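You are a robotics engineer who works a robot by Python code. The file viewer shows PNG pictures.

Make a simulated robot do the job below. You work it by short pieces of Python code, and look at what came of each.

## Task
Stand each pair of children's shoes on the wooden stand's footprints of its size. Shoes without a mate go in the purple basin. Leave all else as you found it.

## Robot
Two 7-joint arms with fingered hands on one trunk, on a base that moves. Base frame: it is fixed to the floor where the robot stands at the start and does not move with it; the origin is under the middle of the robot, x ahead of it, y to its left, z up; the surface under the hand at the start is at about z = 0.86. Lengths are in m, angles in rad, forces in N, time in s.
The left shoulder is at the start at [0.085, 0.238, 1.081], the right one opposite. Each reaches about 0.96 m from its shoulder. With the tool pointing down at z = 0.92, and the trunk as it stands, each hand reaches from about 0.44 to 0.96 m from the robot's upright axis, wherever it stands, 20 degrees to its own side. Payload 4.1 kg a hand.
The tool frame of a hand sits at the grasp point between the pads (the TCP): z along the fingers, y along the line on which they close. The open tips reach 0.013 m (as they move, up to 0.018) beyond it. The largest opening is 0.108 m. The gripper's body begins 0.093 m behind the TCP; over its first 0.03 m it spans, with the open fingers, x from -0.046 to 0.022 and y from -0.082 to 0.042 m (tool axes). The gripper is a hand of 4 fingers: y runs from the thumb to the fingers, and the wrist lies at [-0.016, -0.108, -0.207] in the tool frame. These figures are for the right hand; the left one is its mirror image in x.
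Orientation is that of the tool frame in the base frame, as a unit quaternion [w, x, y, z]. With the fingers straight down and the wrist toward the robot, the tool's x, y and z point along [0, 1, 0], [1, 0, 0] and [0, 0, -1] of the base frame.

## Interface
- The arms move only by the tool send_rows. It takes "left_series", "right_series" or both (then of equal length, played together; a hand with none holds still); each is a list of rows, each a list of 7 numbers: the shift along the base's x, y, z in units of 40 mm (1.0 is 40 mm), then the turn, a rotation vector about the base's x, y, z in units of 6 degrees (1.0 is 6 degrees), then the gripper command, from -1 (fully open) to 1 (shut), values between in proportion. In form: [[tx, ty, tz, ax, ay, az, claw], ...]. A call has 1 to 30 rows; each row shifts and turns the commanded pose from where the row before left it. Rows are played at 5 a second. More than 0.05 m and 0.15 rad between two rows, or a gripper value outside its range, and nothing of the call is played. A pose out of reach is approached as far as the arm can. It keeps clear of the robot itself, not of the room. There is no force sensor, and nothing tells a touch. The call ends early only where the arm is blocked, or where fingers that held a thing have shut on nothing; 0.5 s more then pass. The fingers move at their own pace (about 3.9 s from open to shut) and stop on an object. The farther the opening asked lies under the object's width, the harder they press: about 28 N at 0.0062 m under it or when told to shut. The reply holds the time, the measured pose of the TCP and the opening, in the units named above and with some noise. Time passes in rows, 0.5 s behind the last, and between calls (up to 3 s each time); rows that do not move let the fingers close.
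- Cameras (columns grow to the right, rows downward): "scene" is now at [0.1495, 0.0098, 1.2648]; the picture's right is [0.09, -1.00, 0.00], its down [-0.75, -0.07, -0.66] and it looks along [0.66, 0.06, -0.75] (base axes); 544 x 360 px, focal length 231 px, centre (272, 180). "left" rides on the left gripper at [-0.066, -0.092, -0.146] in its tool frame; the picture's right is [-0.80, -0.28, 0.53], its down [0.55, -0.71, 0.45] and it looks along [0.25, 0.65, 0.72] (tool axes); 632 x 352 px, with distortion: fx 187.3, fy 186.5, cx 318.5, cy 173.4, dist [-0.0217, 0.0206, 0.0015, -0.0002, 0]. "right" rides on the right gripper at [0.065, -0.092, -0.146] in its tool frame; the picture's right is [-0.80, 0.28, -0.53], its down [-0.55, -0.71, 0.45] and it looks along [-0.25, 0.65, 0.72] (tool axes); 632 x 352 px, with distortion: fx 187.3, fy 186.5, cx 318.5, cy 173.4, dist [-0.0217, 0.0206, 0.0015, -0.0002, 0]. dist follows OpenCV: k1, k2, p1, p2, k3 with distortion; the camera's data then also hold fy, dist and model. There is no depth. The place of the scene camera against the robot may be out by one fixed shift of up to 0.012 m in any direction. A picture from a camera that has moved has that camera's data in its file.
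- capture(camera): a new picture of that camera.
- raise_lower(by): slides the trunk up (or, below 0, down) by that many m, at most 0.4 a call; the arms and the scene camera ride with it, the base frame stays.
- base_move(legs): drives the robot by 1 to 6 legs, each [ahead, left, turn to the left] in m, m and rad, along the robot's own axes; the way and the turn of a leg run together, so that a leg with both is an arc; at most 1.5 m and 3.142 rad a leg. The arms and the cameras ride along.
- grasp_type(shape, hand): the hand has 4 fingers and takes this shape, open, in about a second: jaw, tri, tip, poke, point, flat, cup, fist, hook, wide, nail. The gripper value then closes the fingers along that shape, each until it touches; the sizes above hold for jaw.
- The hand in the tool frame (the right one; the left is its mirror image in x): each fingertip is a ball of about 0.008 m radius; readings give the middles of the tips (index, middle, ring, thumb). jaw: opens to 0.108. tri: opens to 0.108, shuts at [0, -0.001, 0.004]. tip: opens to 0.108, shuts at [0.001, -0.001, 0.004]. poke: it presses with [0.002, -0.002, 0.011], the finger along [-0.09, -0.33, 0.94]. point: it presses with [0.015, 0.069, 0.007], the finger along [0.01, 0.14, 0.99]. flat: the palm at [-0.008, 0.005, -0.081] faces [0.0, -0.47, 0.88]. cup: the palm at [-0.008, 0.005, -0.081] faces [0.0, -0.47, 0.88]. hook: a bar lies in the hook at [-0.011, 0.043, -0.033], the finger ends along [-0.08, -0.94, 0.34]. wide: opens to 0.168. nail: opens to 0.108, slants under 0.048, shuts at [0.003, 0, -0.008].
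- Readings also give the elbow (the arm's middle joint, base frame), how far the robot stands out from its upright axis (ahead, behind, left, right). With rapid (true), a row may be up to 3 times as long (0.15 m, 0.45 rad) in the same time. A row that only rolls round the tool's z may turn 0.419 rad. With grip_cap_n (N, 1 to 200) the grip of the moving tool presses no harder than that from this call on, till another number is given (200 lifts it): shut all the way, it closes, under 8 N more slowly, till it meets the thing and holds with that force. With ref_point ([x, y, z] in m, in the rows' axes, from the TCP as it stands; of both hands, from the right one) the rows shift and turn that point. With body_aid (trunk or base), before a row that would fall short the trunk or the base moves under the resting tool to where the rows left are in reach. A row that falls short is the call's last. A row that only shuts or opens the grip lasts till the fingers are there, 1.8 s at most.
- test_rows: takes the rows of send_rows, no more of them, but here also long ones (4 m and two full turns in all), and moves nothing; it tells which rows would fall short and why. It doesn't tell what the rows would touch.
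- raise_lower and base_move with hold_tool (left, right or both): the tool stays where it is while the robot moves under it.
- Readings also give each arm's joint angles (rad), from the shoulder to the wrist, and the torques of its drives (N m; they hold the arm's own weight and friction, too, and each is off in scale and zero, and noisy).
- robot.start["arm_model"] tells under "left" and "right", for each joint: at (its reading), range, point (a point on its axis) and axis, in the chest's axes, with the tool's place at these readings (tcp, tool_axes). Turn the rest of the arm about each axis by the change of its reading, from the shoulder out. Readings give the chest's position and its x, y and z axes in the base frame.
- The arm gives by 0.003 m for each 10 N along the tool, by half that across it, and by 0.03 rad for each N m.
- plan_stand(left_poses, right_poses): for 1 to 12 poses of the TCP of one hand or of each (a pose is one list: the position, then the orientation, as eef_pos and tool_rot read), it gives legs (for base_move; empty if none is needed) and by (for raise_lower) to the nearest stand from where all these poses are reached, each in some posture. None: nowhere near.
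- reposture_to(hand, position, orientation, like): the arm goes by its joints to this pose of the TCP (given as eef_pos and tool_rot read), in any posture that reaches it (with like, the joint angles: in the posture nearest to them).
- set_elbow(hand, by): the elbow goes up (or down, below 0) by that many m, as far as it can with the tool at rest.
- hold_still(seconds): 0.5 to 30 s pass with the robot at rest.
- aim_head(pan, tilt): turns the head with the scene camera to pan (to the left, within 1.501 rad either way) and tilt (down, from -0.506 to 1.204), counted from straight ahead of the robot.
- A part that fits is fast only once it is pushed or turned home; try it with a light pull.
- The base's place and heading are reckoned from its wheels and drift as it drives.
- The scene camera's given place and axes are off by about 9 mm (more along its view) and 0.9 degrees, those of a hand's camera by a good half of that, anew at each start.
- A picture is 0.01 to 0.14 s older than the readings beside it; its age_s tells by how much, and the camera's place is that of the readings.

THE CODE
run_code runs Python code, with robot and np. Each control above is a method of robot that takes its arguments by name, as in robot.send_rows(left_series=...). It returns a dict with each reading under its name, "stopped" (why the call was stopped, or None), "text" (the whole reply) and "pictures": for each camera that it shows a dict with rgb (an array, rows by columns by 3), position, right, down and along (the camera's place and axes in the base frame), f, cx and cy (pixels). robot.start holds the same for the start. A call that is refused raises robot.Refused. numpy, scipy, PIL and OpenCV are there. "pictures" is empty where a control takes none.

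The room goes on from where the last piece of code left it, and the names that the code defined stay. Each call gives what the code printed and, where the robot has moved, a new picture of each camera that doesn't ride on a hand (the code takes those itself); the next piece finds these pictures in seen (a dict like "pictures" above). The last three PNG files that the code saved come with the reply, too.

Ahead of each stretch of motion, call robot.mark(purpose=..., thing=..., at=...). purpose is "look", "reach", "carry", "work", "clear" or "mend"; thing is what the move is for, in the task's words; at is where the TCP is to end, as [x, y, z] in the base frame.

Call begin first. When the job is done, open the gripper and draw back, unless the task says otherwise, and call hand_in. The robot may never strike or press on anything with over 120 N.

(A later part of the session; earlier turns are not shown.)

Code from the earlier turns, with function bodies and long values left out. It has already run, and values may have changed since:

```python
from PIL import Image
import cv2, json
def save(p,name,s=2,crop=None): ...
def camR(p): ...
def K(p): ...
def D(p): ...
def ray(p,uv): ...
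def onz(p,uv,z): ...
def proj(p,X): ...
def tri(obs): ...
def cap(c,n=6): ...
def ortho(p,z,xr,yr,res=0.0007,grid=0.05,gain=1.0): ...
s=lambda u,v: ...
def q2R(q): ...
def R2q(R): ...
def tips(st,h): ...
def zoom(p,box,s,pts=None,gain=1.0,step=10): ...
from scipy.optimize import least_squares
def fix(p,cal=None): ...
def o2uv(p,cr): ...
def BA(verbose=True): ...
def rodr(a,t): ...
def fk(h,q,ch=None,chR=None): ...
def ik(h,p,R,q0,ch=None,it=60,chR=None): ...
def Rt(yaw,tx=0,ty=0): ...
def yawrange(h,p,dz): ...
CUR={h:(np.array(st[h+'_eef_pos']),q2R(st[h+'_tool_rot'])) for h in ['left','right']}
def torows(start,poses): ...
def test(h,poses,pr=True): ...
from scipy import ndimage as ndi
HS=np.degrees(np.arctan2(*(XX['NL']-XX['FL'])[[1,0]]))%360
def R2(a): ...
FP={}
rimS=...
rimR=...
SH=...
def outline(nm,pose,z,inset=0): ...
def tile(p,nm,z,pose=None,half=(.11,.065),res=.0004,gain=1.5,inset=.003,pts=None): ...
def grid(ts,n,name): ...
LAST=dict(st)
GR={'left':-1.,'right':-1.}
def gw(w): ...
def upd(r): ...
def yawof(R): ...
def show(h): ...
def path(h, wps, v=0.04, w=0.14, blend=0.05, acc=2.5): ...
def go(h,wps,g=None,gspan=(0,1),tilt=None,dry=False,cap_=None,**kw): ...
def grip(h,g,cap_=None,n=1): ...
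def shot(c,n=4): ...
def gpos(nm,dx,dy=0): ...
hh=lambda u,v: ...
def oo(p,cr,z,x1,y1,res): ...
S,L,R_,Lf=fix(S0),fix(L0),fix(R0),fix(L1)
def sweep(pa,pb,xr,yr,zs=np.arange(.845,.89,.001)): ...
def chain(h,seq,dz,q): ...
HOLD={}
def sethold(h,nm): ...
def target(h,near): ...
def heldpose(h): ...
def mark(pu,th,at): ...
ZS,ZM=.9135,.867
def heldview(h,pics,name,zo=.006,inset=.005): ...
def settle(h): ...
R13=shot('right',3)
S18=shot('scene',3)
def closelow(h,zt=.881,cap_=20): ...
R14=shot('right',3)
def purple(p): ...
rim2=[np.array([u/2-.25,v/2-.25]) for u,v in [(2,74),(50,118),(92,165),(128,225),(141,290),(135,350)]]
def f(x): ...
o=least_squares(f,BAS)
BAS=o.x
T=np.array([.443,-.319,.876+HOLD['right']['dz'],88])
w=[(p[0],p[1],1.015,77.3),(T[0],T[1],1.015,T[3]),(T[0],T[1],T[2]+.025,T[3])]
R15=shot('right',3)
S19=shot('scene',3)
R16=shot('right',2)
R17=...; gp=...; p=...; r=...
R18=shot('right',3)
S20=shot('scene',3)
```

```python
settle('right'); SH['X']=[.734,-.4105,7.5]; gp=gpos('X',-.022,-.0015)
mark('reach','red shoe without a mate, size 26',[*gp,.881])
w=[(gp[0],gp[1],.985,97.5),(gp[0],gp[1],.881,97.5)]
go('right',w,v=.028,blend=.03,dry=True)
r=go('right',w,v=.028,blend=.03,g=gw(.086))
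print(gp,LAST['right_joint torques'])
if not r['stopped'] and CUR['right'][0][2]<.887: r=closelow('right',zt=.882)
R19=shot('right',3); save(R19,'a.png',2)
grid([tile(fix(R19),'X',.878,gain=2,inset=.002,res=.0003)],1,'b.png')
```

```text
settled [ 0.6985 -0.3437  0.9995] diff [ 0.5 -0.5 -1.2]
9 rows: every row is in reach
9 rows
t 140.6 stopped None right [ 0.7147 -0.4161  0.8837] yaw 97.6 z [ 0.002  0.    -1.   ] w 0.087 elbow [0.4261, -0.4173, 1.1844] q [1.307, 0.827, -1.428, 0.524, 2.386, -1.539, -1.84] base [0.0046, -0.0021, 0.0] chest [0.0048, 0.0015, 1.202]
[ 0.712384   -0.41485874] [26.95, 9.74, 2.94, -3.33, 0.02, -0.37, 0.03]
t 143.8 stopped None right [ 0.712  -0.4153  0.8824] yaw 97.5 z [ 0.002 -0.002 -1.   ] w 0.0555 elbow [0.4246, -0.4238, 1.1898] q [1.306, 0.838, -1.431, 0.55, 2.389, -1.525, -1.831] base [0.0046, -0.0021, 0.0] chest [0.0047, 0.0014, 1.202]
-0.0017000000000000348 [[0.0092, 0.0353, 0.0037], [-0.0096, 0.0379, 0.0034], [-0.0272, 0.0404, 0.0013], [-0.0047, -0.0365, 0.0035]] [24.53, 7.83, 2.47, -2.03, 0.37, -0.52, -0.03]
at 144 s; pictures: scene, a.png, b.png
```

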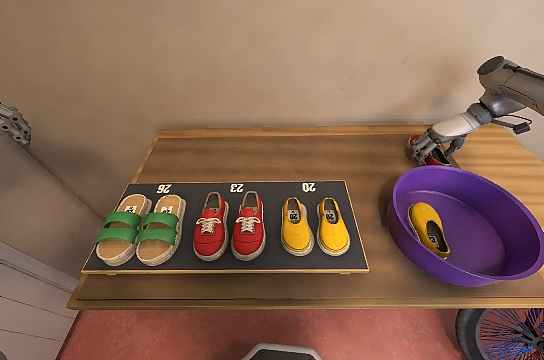

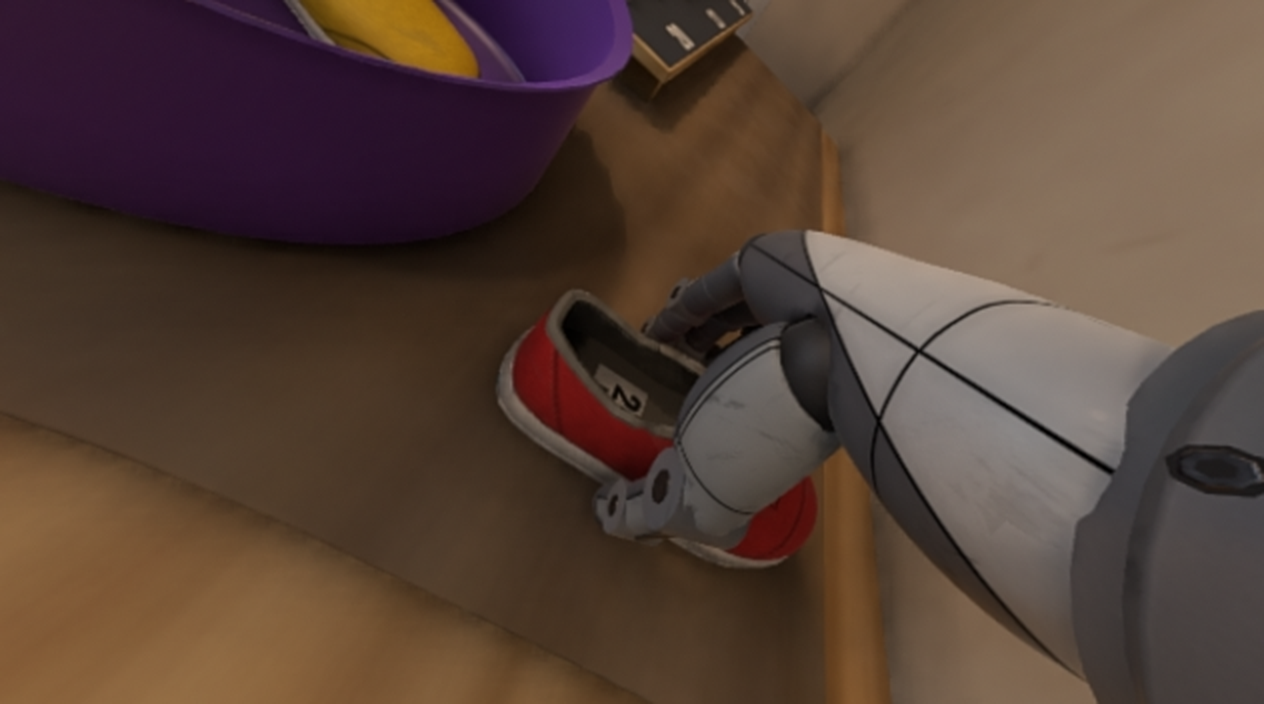

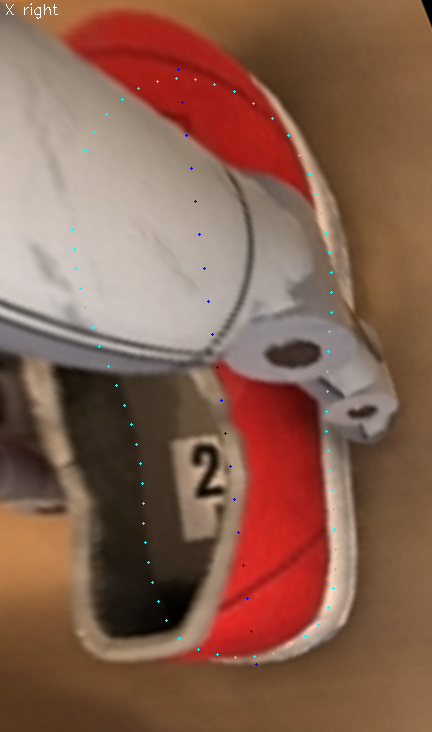

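```python
settle('right'); SH['X']=[.734,-.412,7.5]; sethold('right','X'); print(HOLD['right'])
T=np.array([.442,-.408,.8735+HOLD['right']['dz'],88])
mark('carry','red shoe without a mate, size 26',T)
p=CUR['right'][0]
w=[(p[0],p[1],1.02,97.5),(T[0],T[1],1.02,T[3]),(T[0],T[1],T[2]+.045,T[3])]
go('right',w,v=.03,acc=4.5,blend=.04,dry=True)
r=go('right',w,v=.03,acc=4.5,blend=.04)
print(LAST['right_joint torques'])
R20p=shot('right',3);S21=shot('scene',3); save(R20p,'a.png',2)
Image.fromarray(zoom(S21,(380,150,544,295),6,gain=1.5)).save('b.png')
```

```text
settled [ 0.7118 -0.416   0.8817] diff [-0.2 -0.7 -0.7]
{'nm': 'X', 'off': array([-0.02255507, -0.00111492]), 'dyaw': np.float64(90.04597108242677), 'dz': np.float64(0.014717634455224005)}
20 rows: every row is in reach
20 rows
t 148.5 stopped None right [ 0.441  -0.4057  0.9325] yaw 88.2 z [-0.006  0.    -1.   ] w 0.0555 elbow [0.1656, -0.5994, 1.3128] q [1.412, 1.745, -1.712, 2.072, 2.374, -0.887, -1.365] base [0.0046, -0.0021, 0.0] chest [0.0045, 0.0002, 1.199]
[11.92, 5.89, 6.71, -2.34, -0.25, 0.1, 0.08]
at 148 s; pictures: scene, a.png, b.png
```

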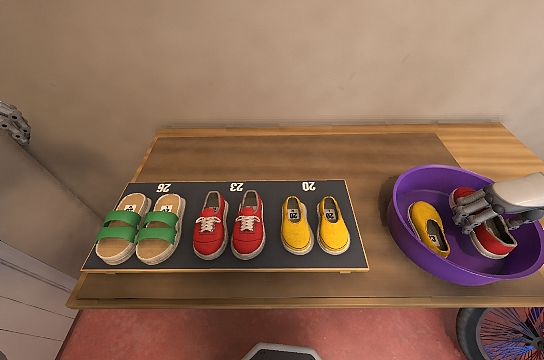

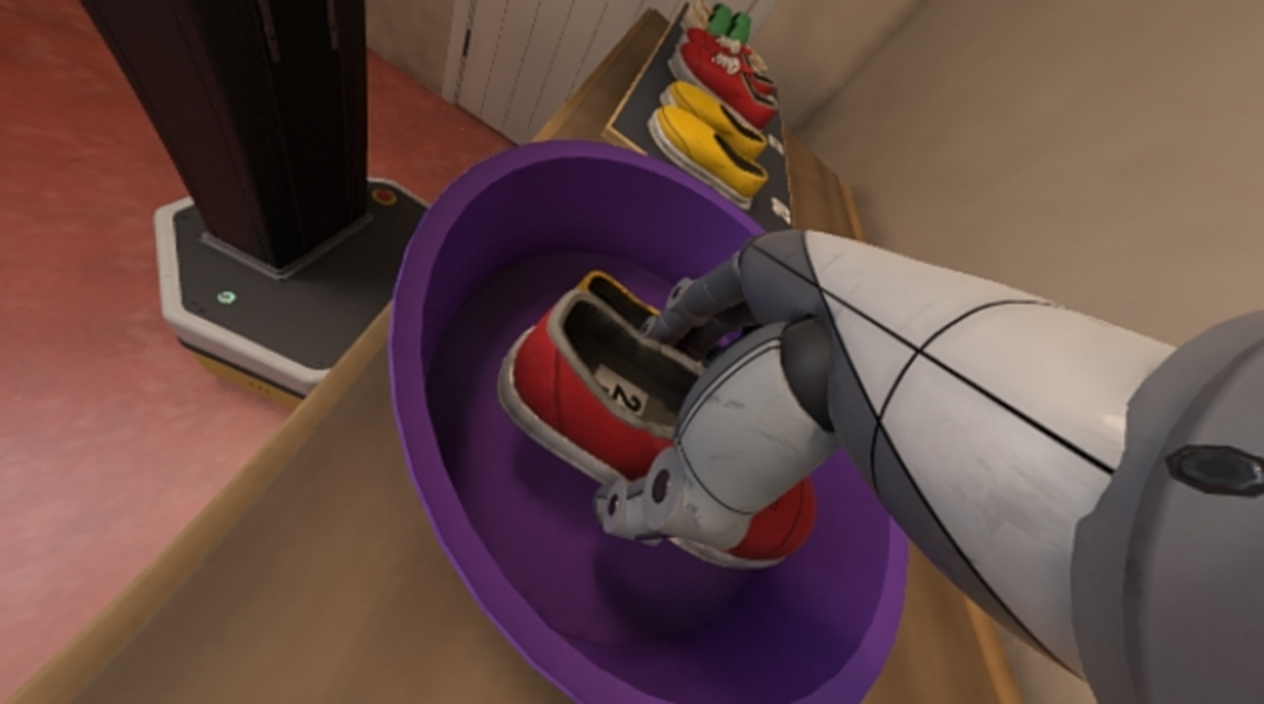

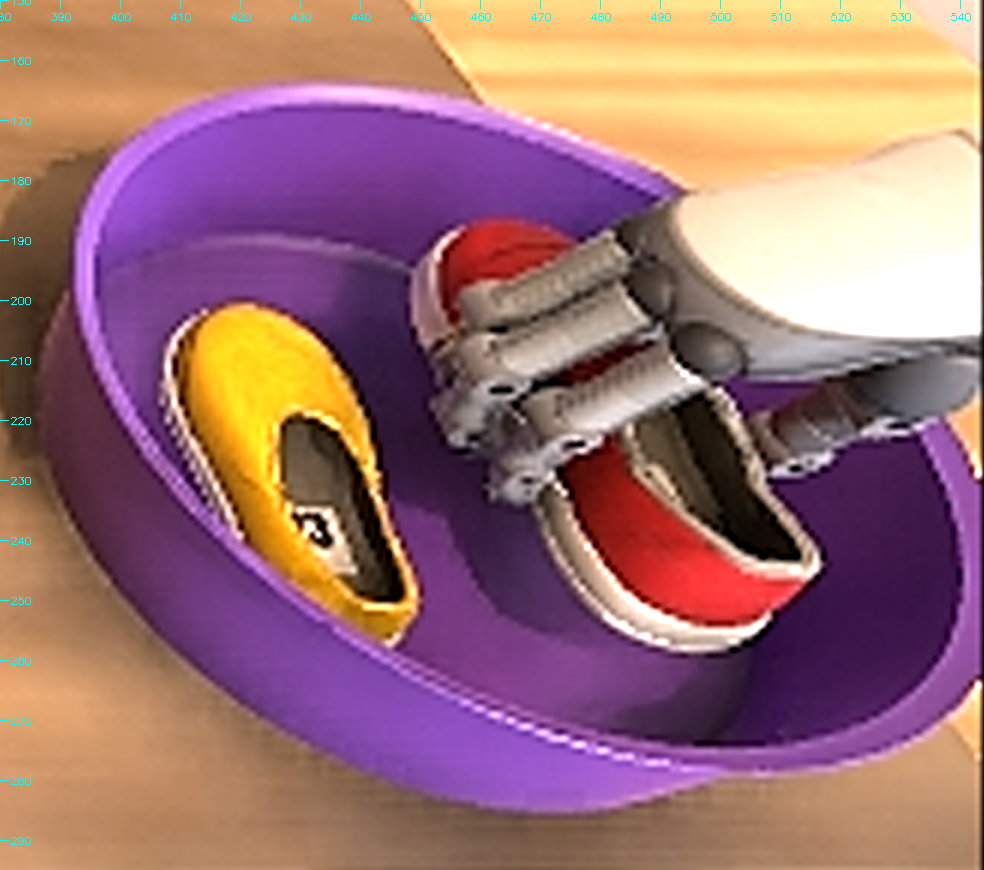

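```python
settle('right')
r=go('right',[(T[0],T[1]+.001,T[2],T[3])],v=.015)
print(LAST['right_joint torques'])
if not r['stopped'] and CUR['right'][0][2]<T[2]+.005:
    mark('clear','red shoe without a mate, size 26',[.46,-.47,1.12])
    r=grip('right',gw(.075)); p=CUR['right'][0]
    r=go('right',[(p[0]-.01,p[1],1.04,88),(.46,-.47,1.12,70)],g=-1,gspan=(.55,1),acc=3.5,v=.032)
S22=shot('scene',4);R21=shot('right',3); save(S22,'a.png',2.8); save(R21,'c.png',2)
im=ortho(fix(S22),ZS,(0.25,0.62),(-0.2,0.5),.0005)
for k in FP:
    for X in outline(k,np.r_[FP[k],HS],ZS): cv2.circle(im,(int((.5-X[1])/.0005),int((.62-X[0])/.0005)),1,(0,255,255),-1)
Image.fromarray(im).save('b.png')
```

```text
settled [ 0.4414 -0.4062  0.9326] diff [ 0.4 -0.5  0.1]
5 rows
t 150.7 stopped None right [ 0.4447 -0.4077  0.8878] yaw 87.6 z [ 0.006  0.004 -1.   ] w 0.0555 elbow [0.1858, -0.5968, 1.2957] q [1.321, 1.689, -1.726, 2.035, 2.363, -0.792, -1.428] base [0.0046, -0.0021, 0.0] chest [0.0047, 0.0001, 1.199]
[13.39, 7.25, 5.46, -2.85, -0.13, 0.06, 0.12]
t 152.2 stopped None right [ 0.4445 -0.4074  0.8876] yaw 87.7 z [ 0.008  0.004 -1.   ] w 0.0798 elbow [0.1849, -0.5997, 1.2959] q [1.319, 1.689, -1.726, 2.037, 2.361, -0.791, -1.428] base [0.0046, -0.0021, 0.0] chest [0.0045, 0.0001, 1.199]
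[[0.0093, 0.0451, 0.004], [-0.0102, 0.0513, 0.0035], [-0.028, 0.0468, 0.0008], [-0.0049, -0.0461, 0.0028]]
11 rows
t 154.9 stopped None right [ 0.4591 -0.47    1.1209] yaw 70.2 z [-0.006  0.001 -1.   ] w 0.104 elbow [0.095, -0.5941, 1.337] q [1.552, 1.946, -1.412, 1.932, 2.44, -1.229, -0.991] base [0.0046, -0.0021, 0.0] chest [0.004, 0.0001, 1.199]
at 155 s; pictures: scene, a.png, c.png, b.png
```

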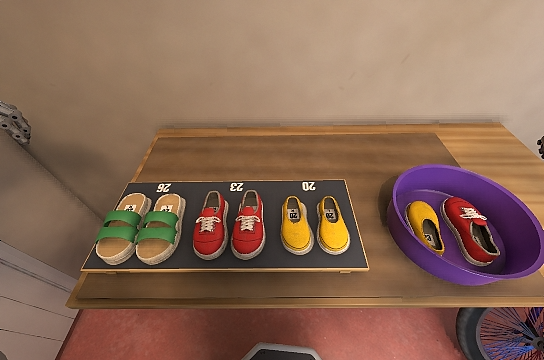

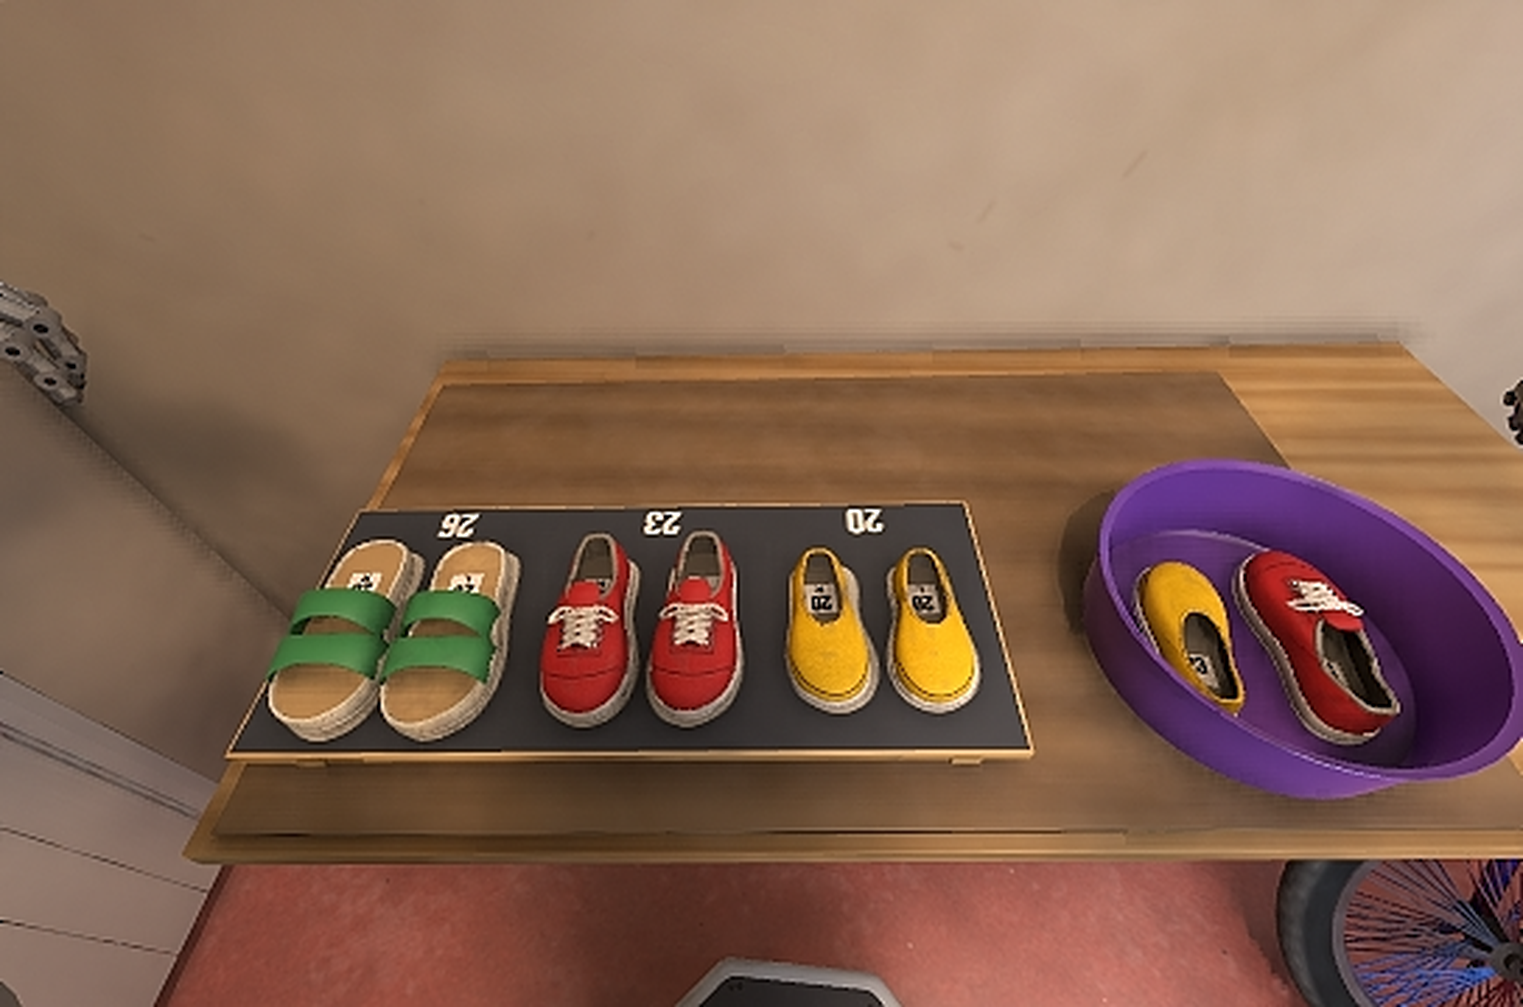

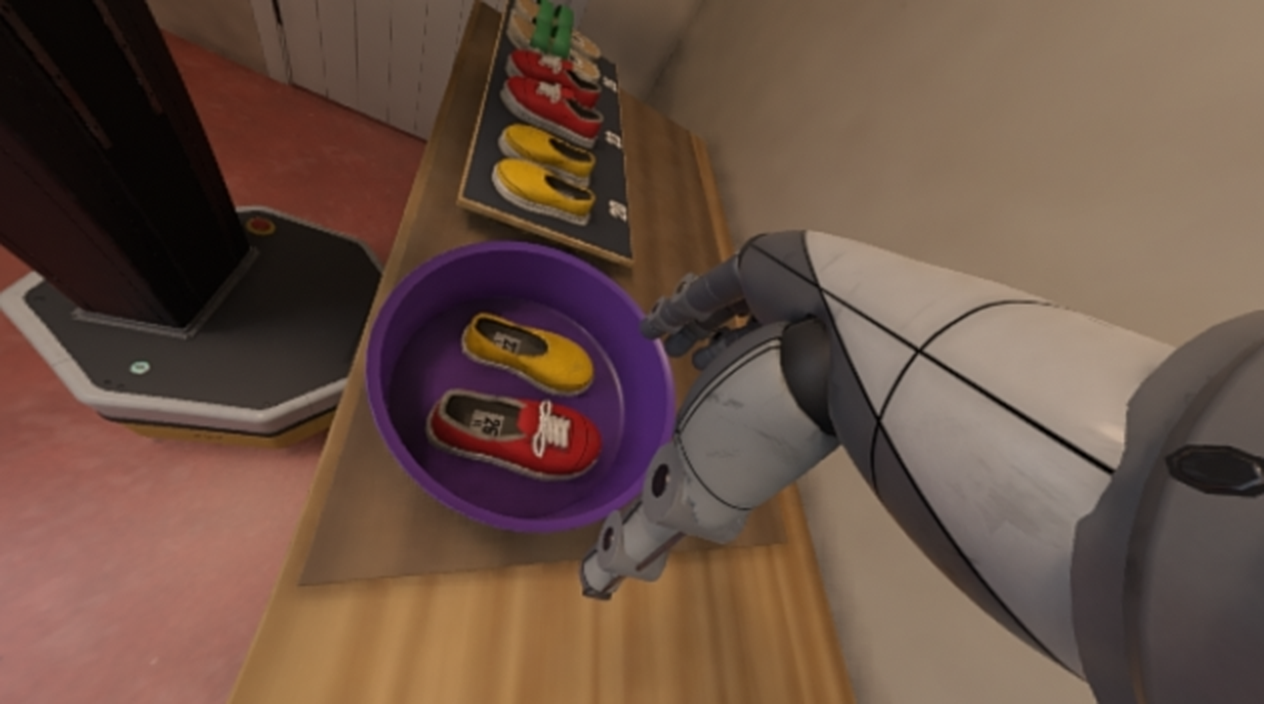

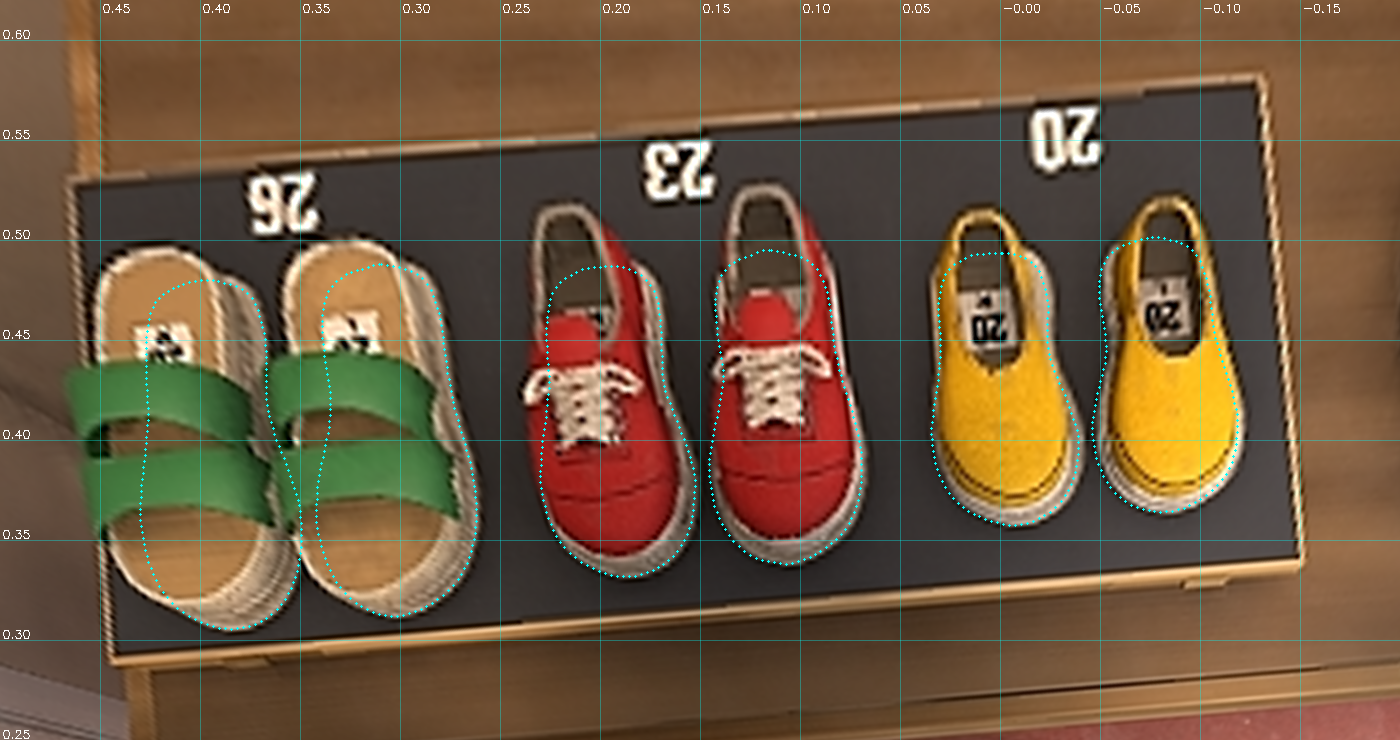

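Request:
hand_in()

```text
Handed in.
```

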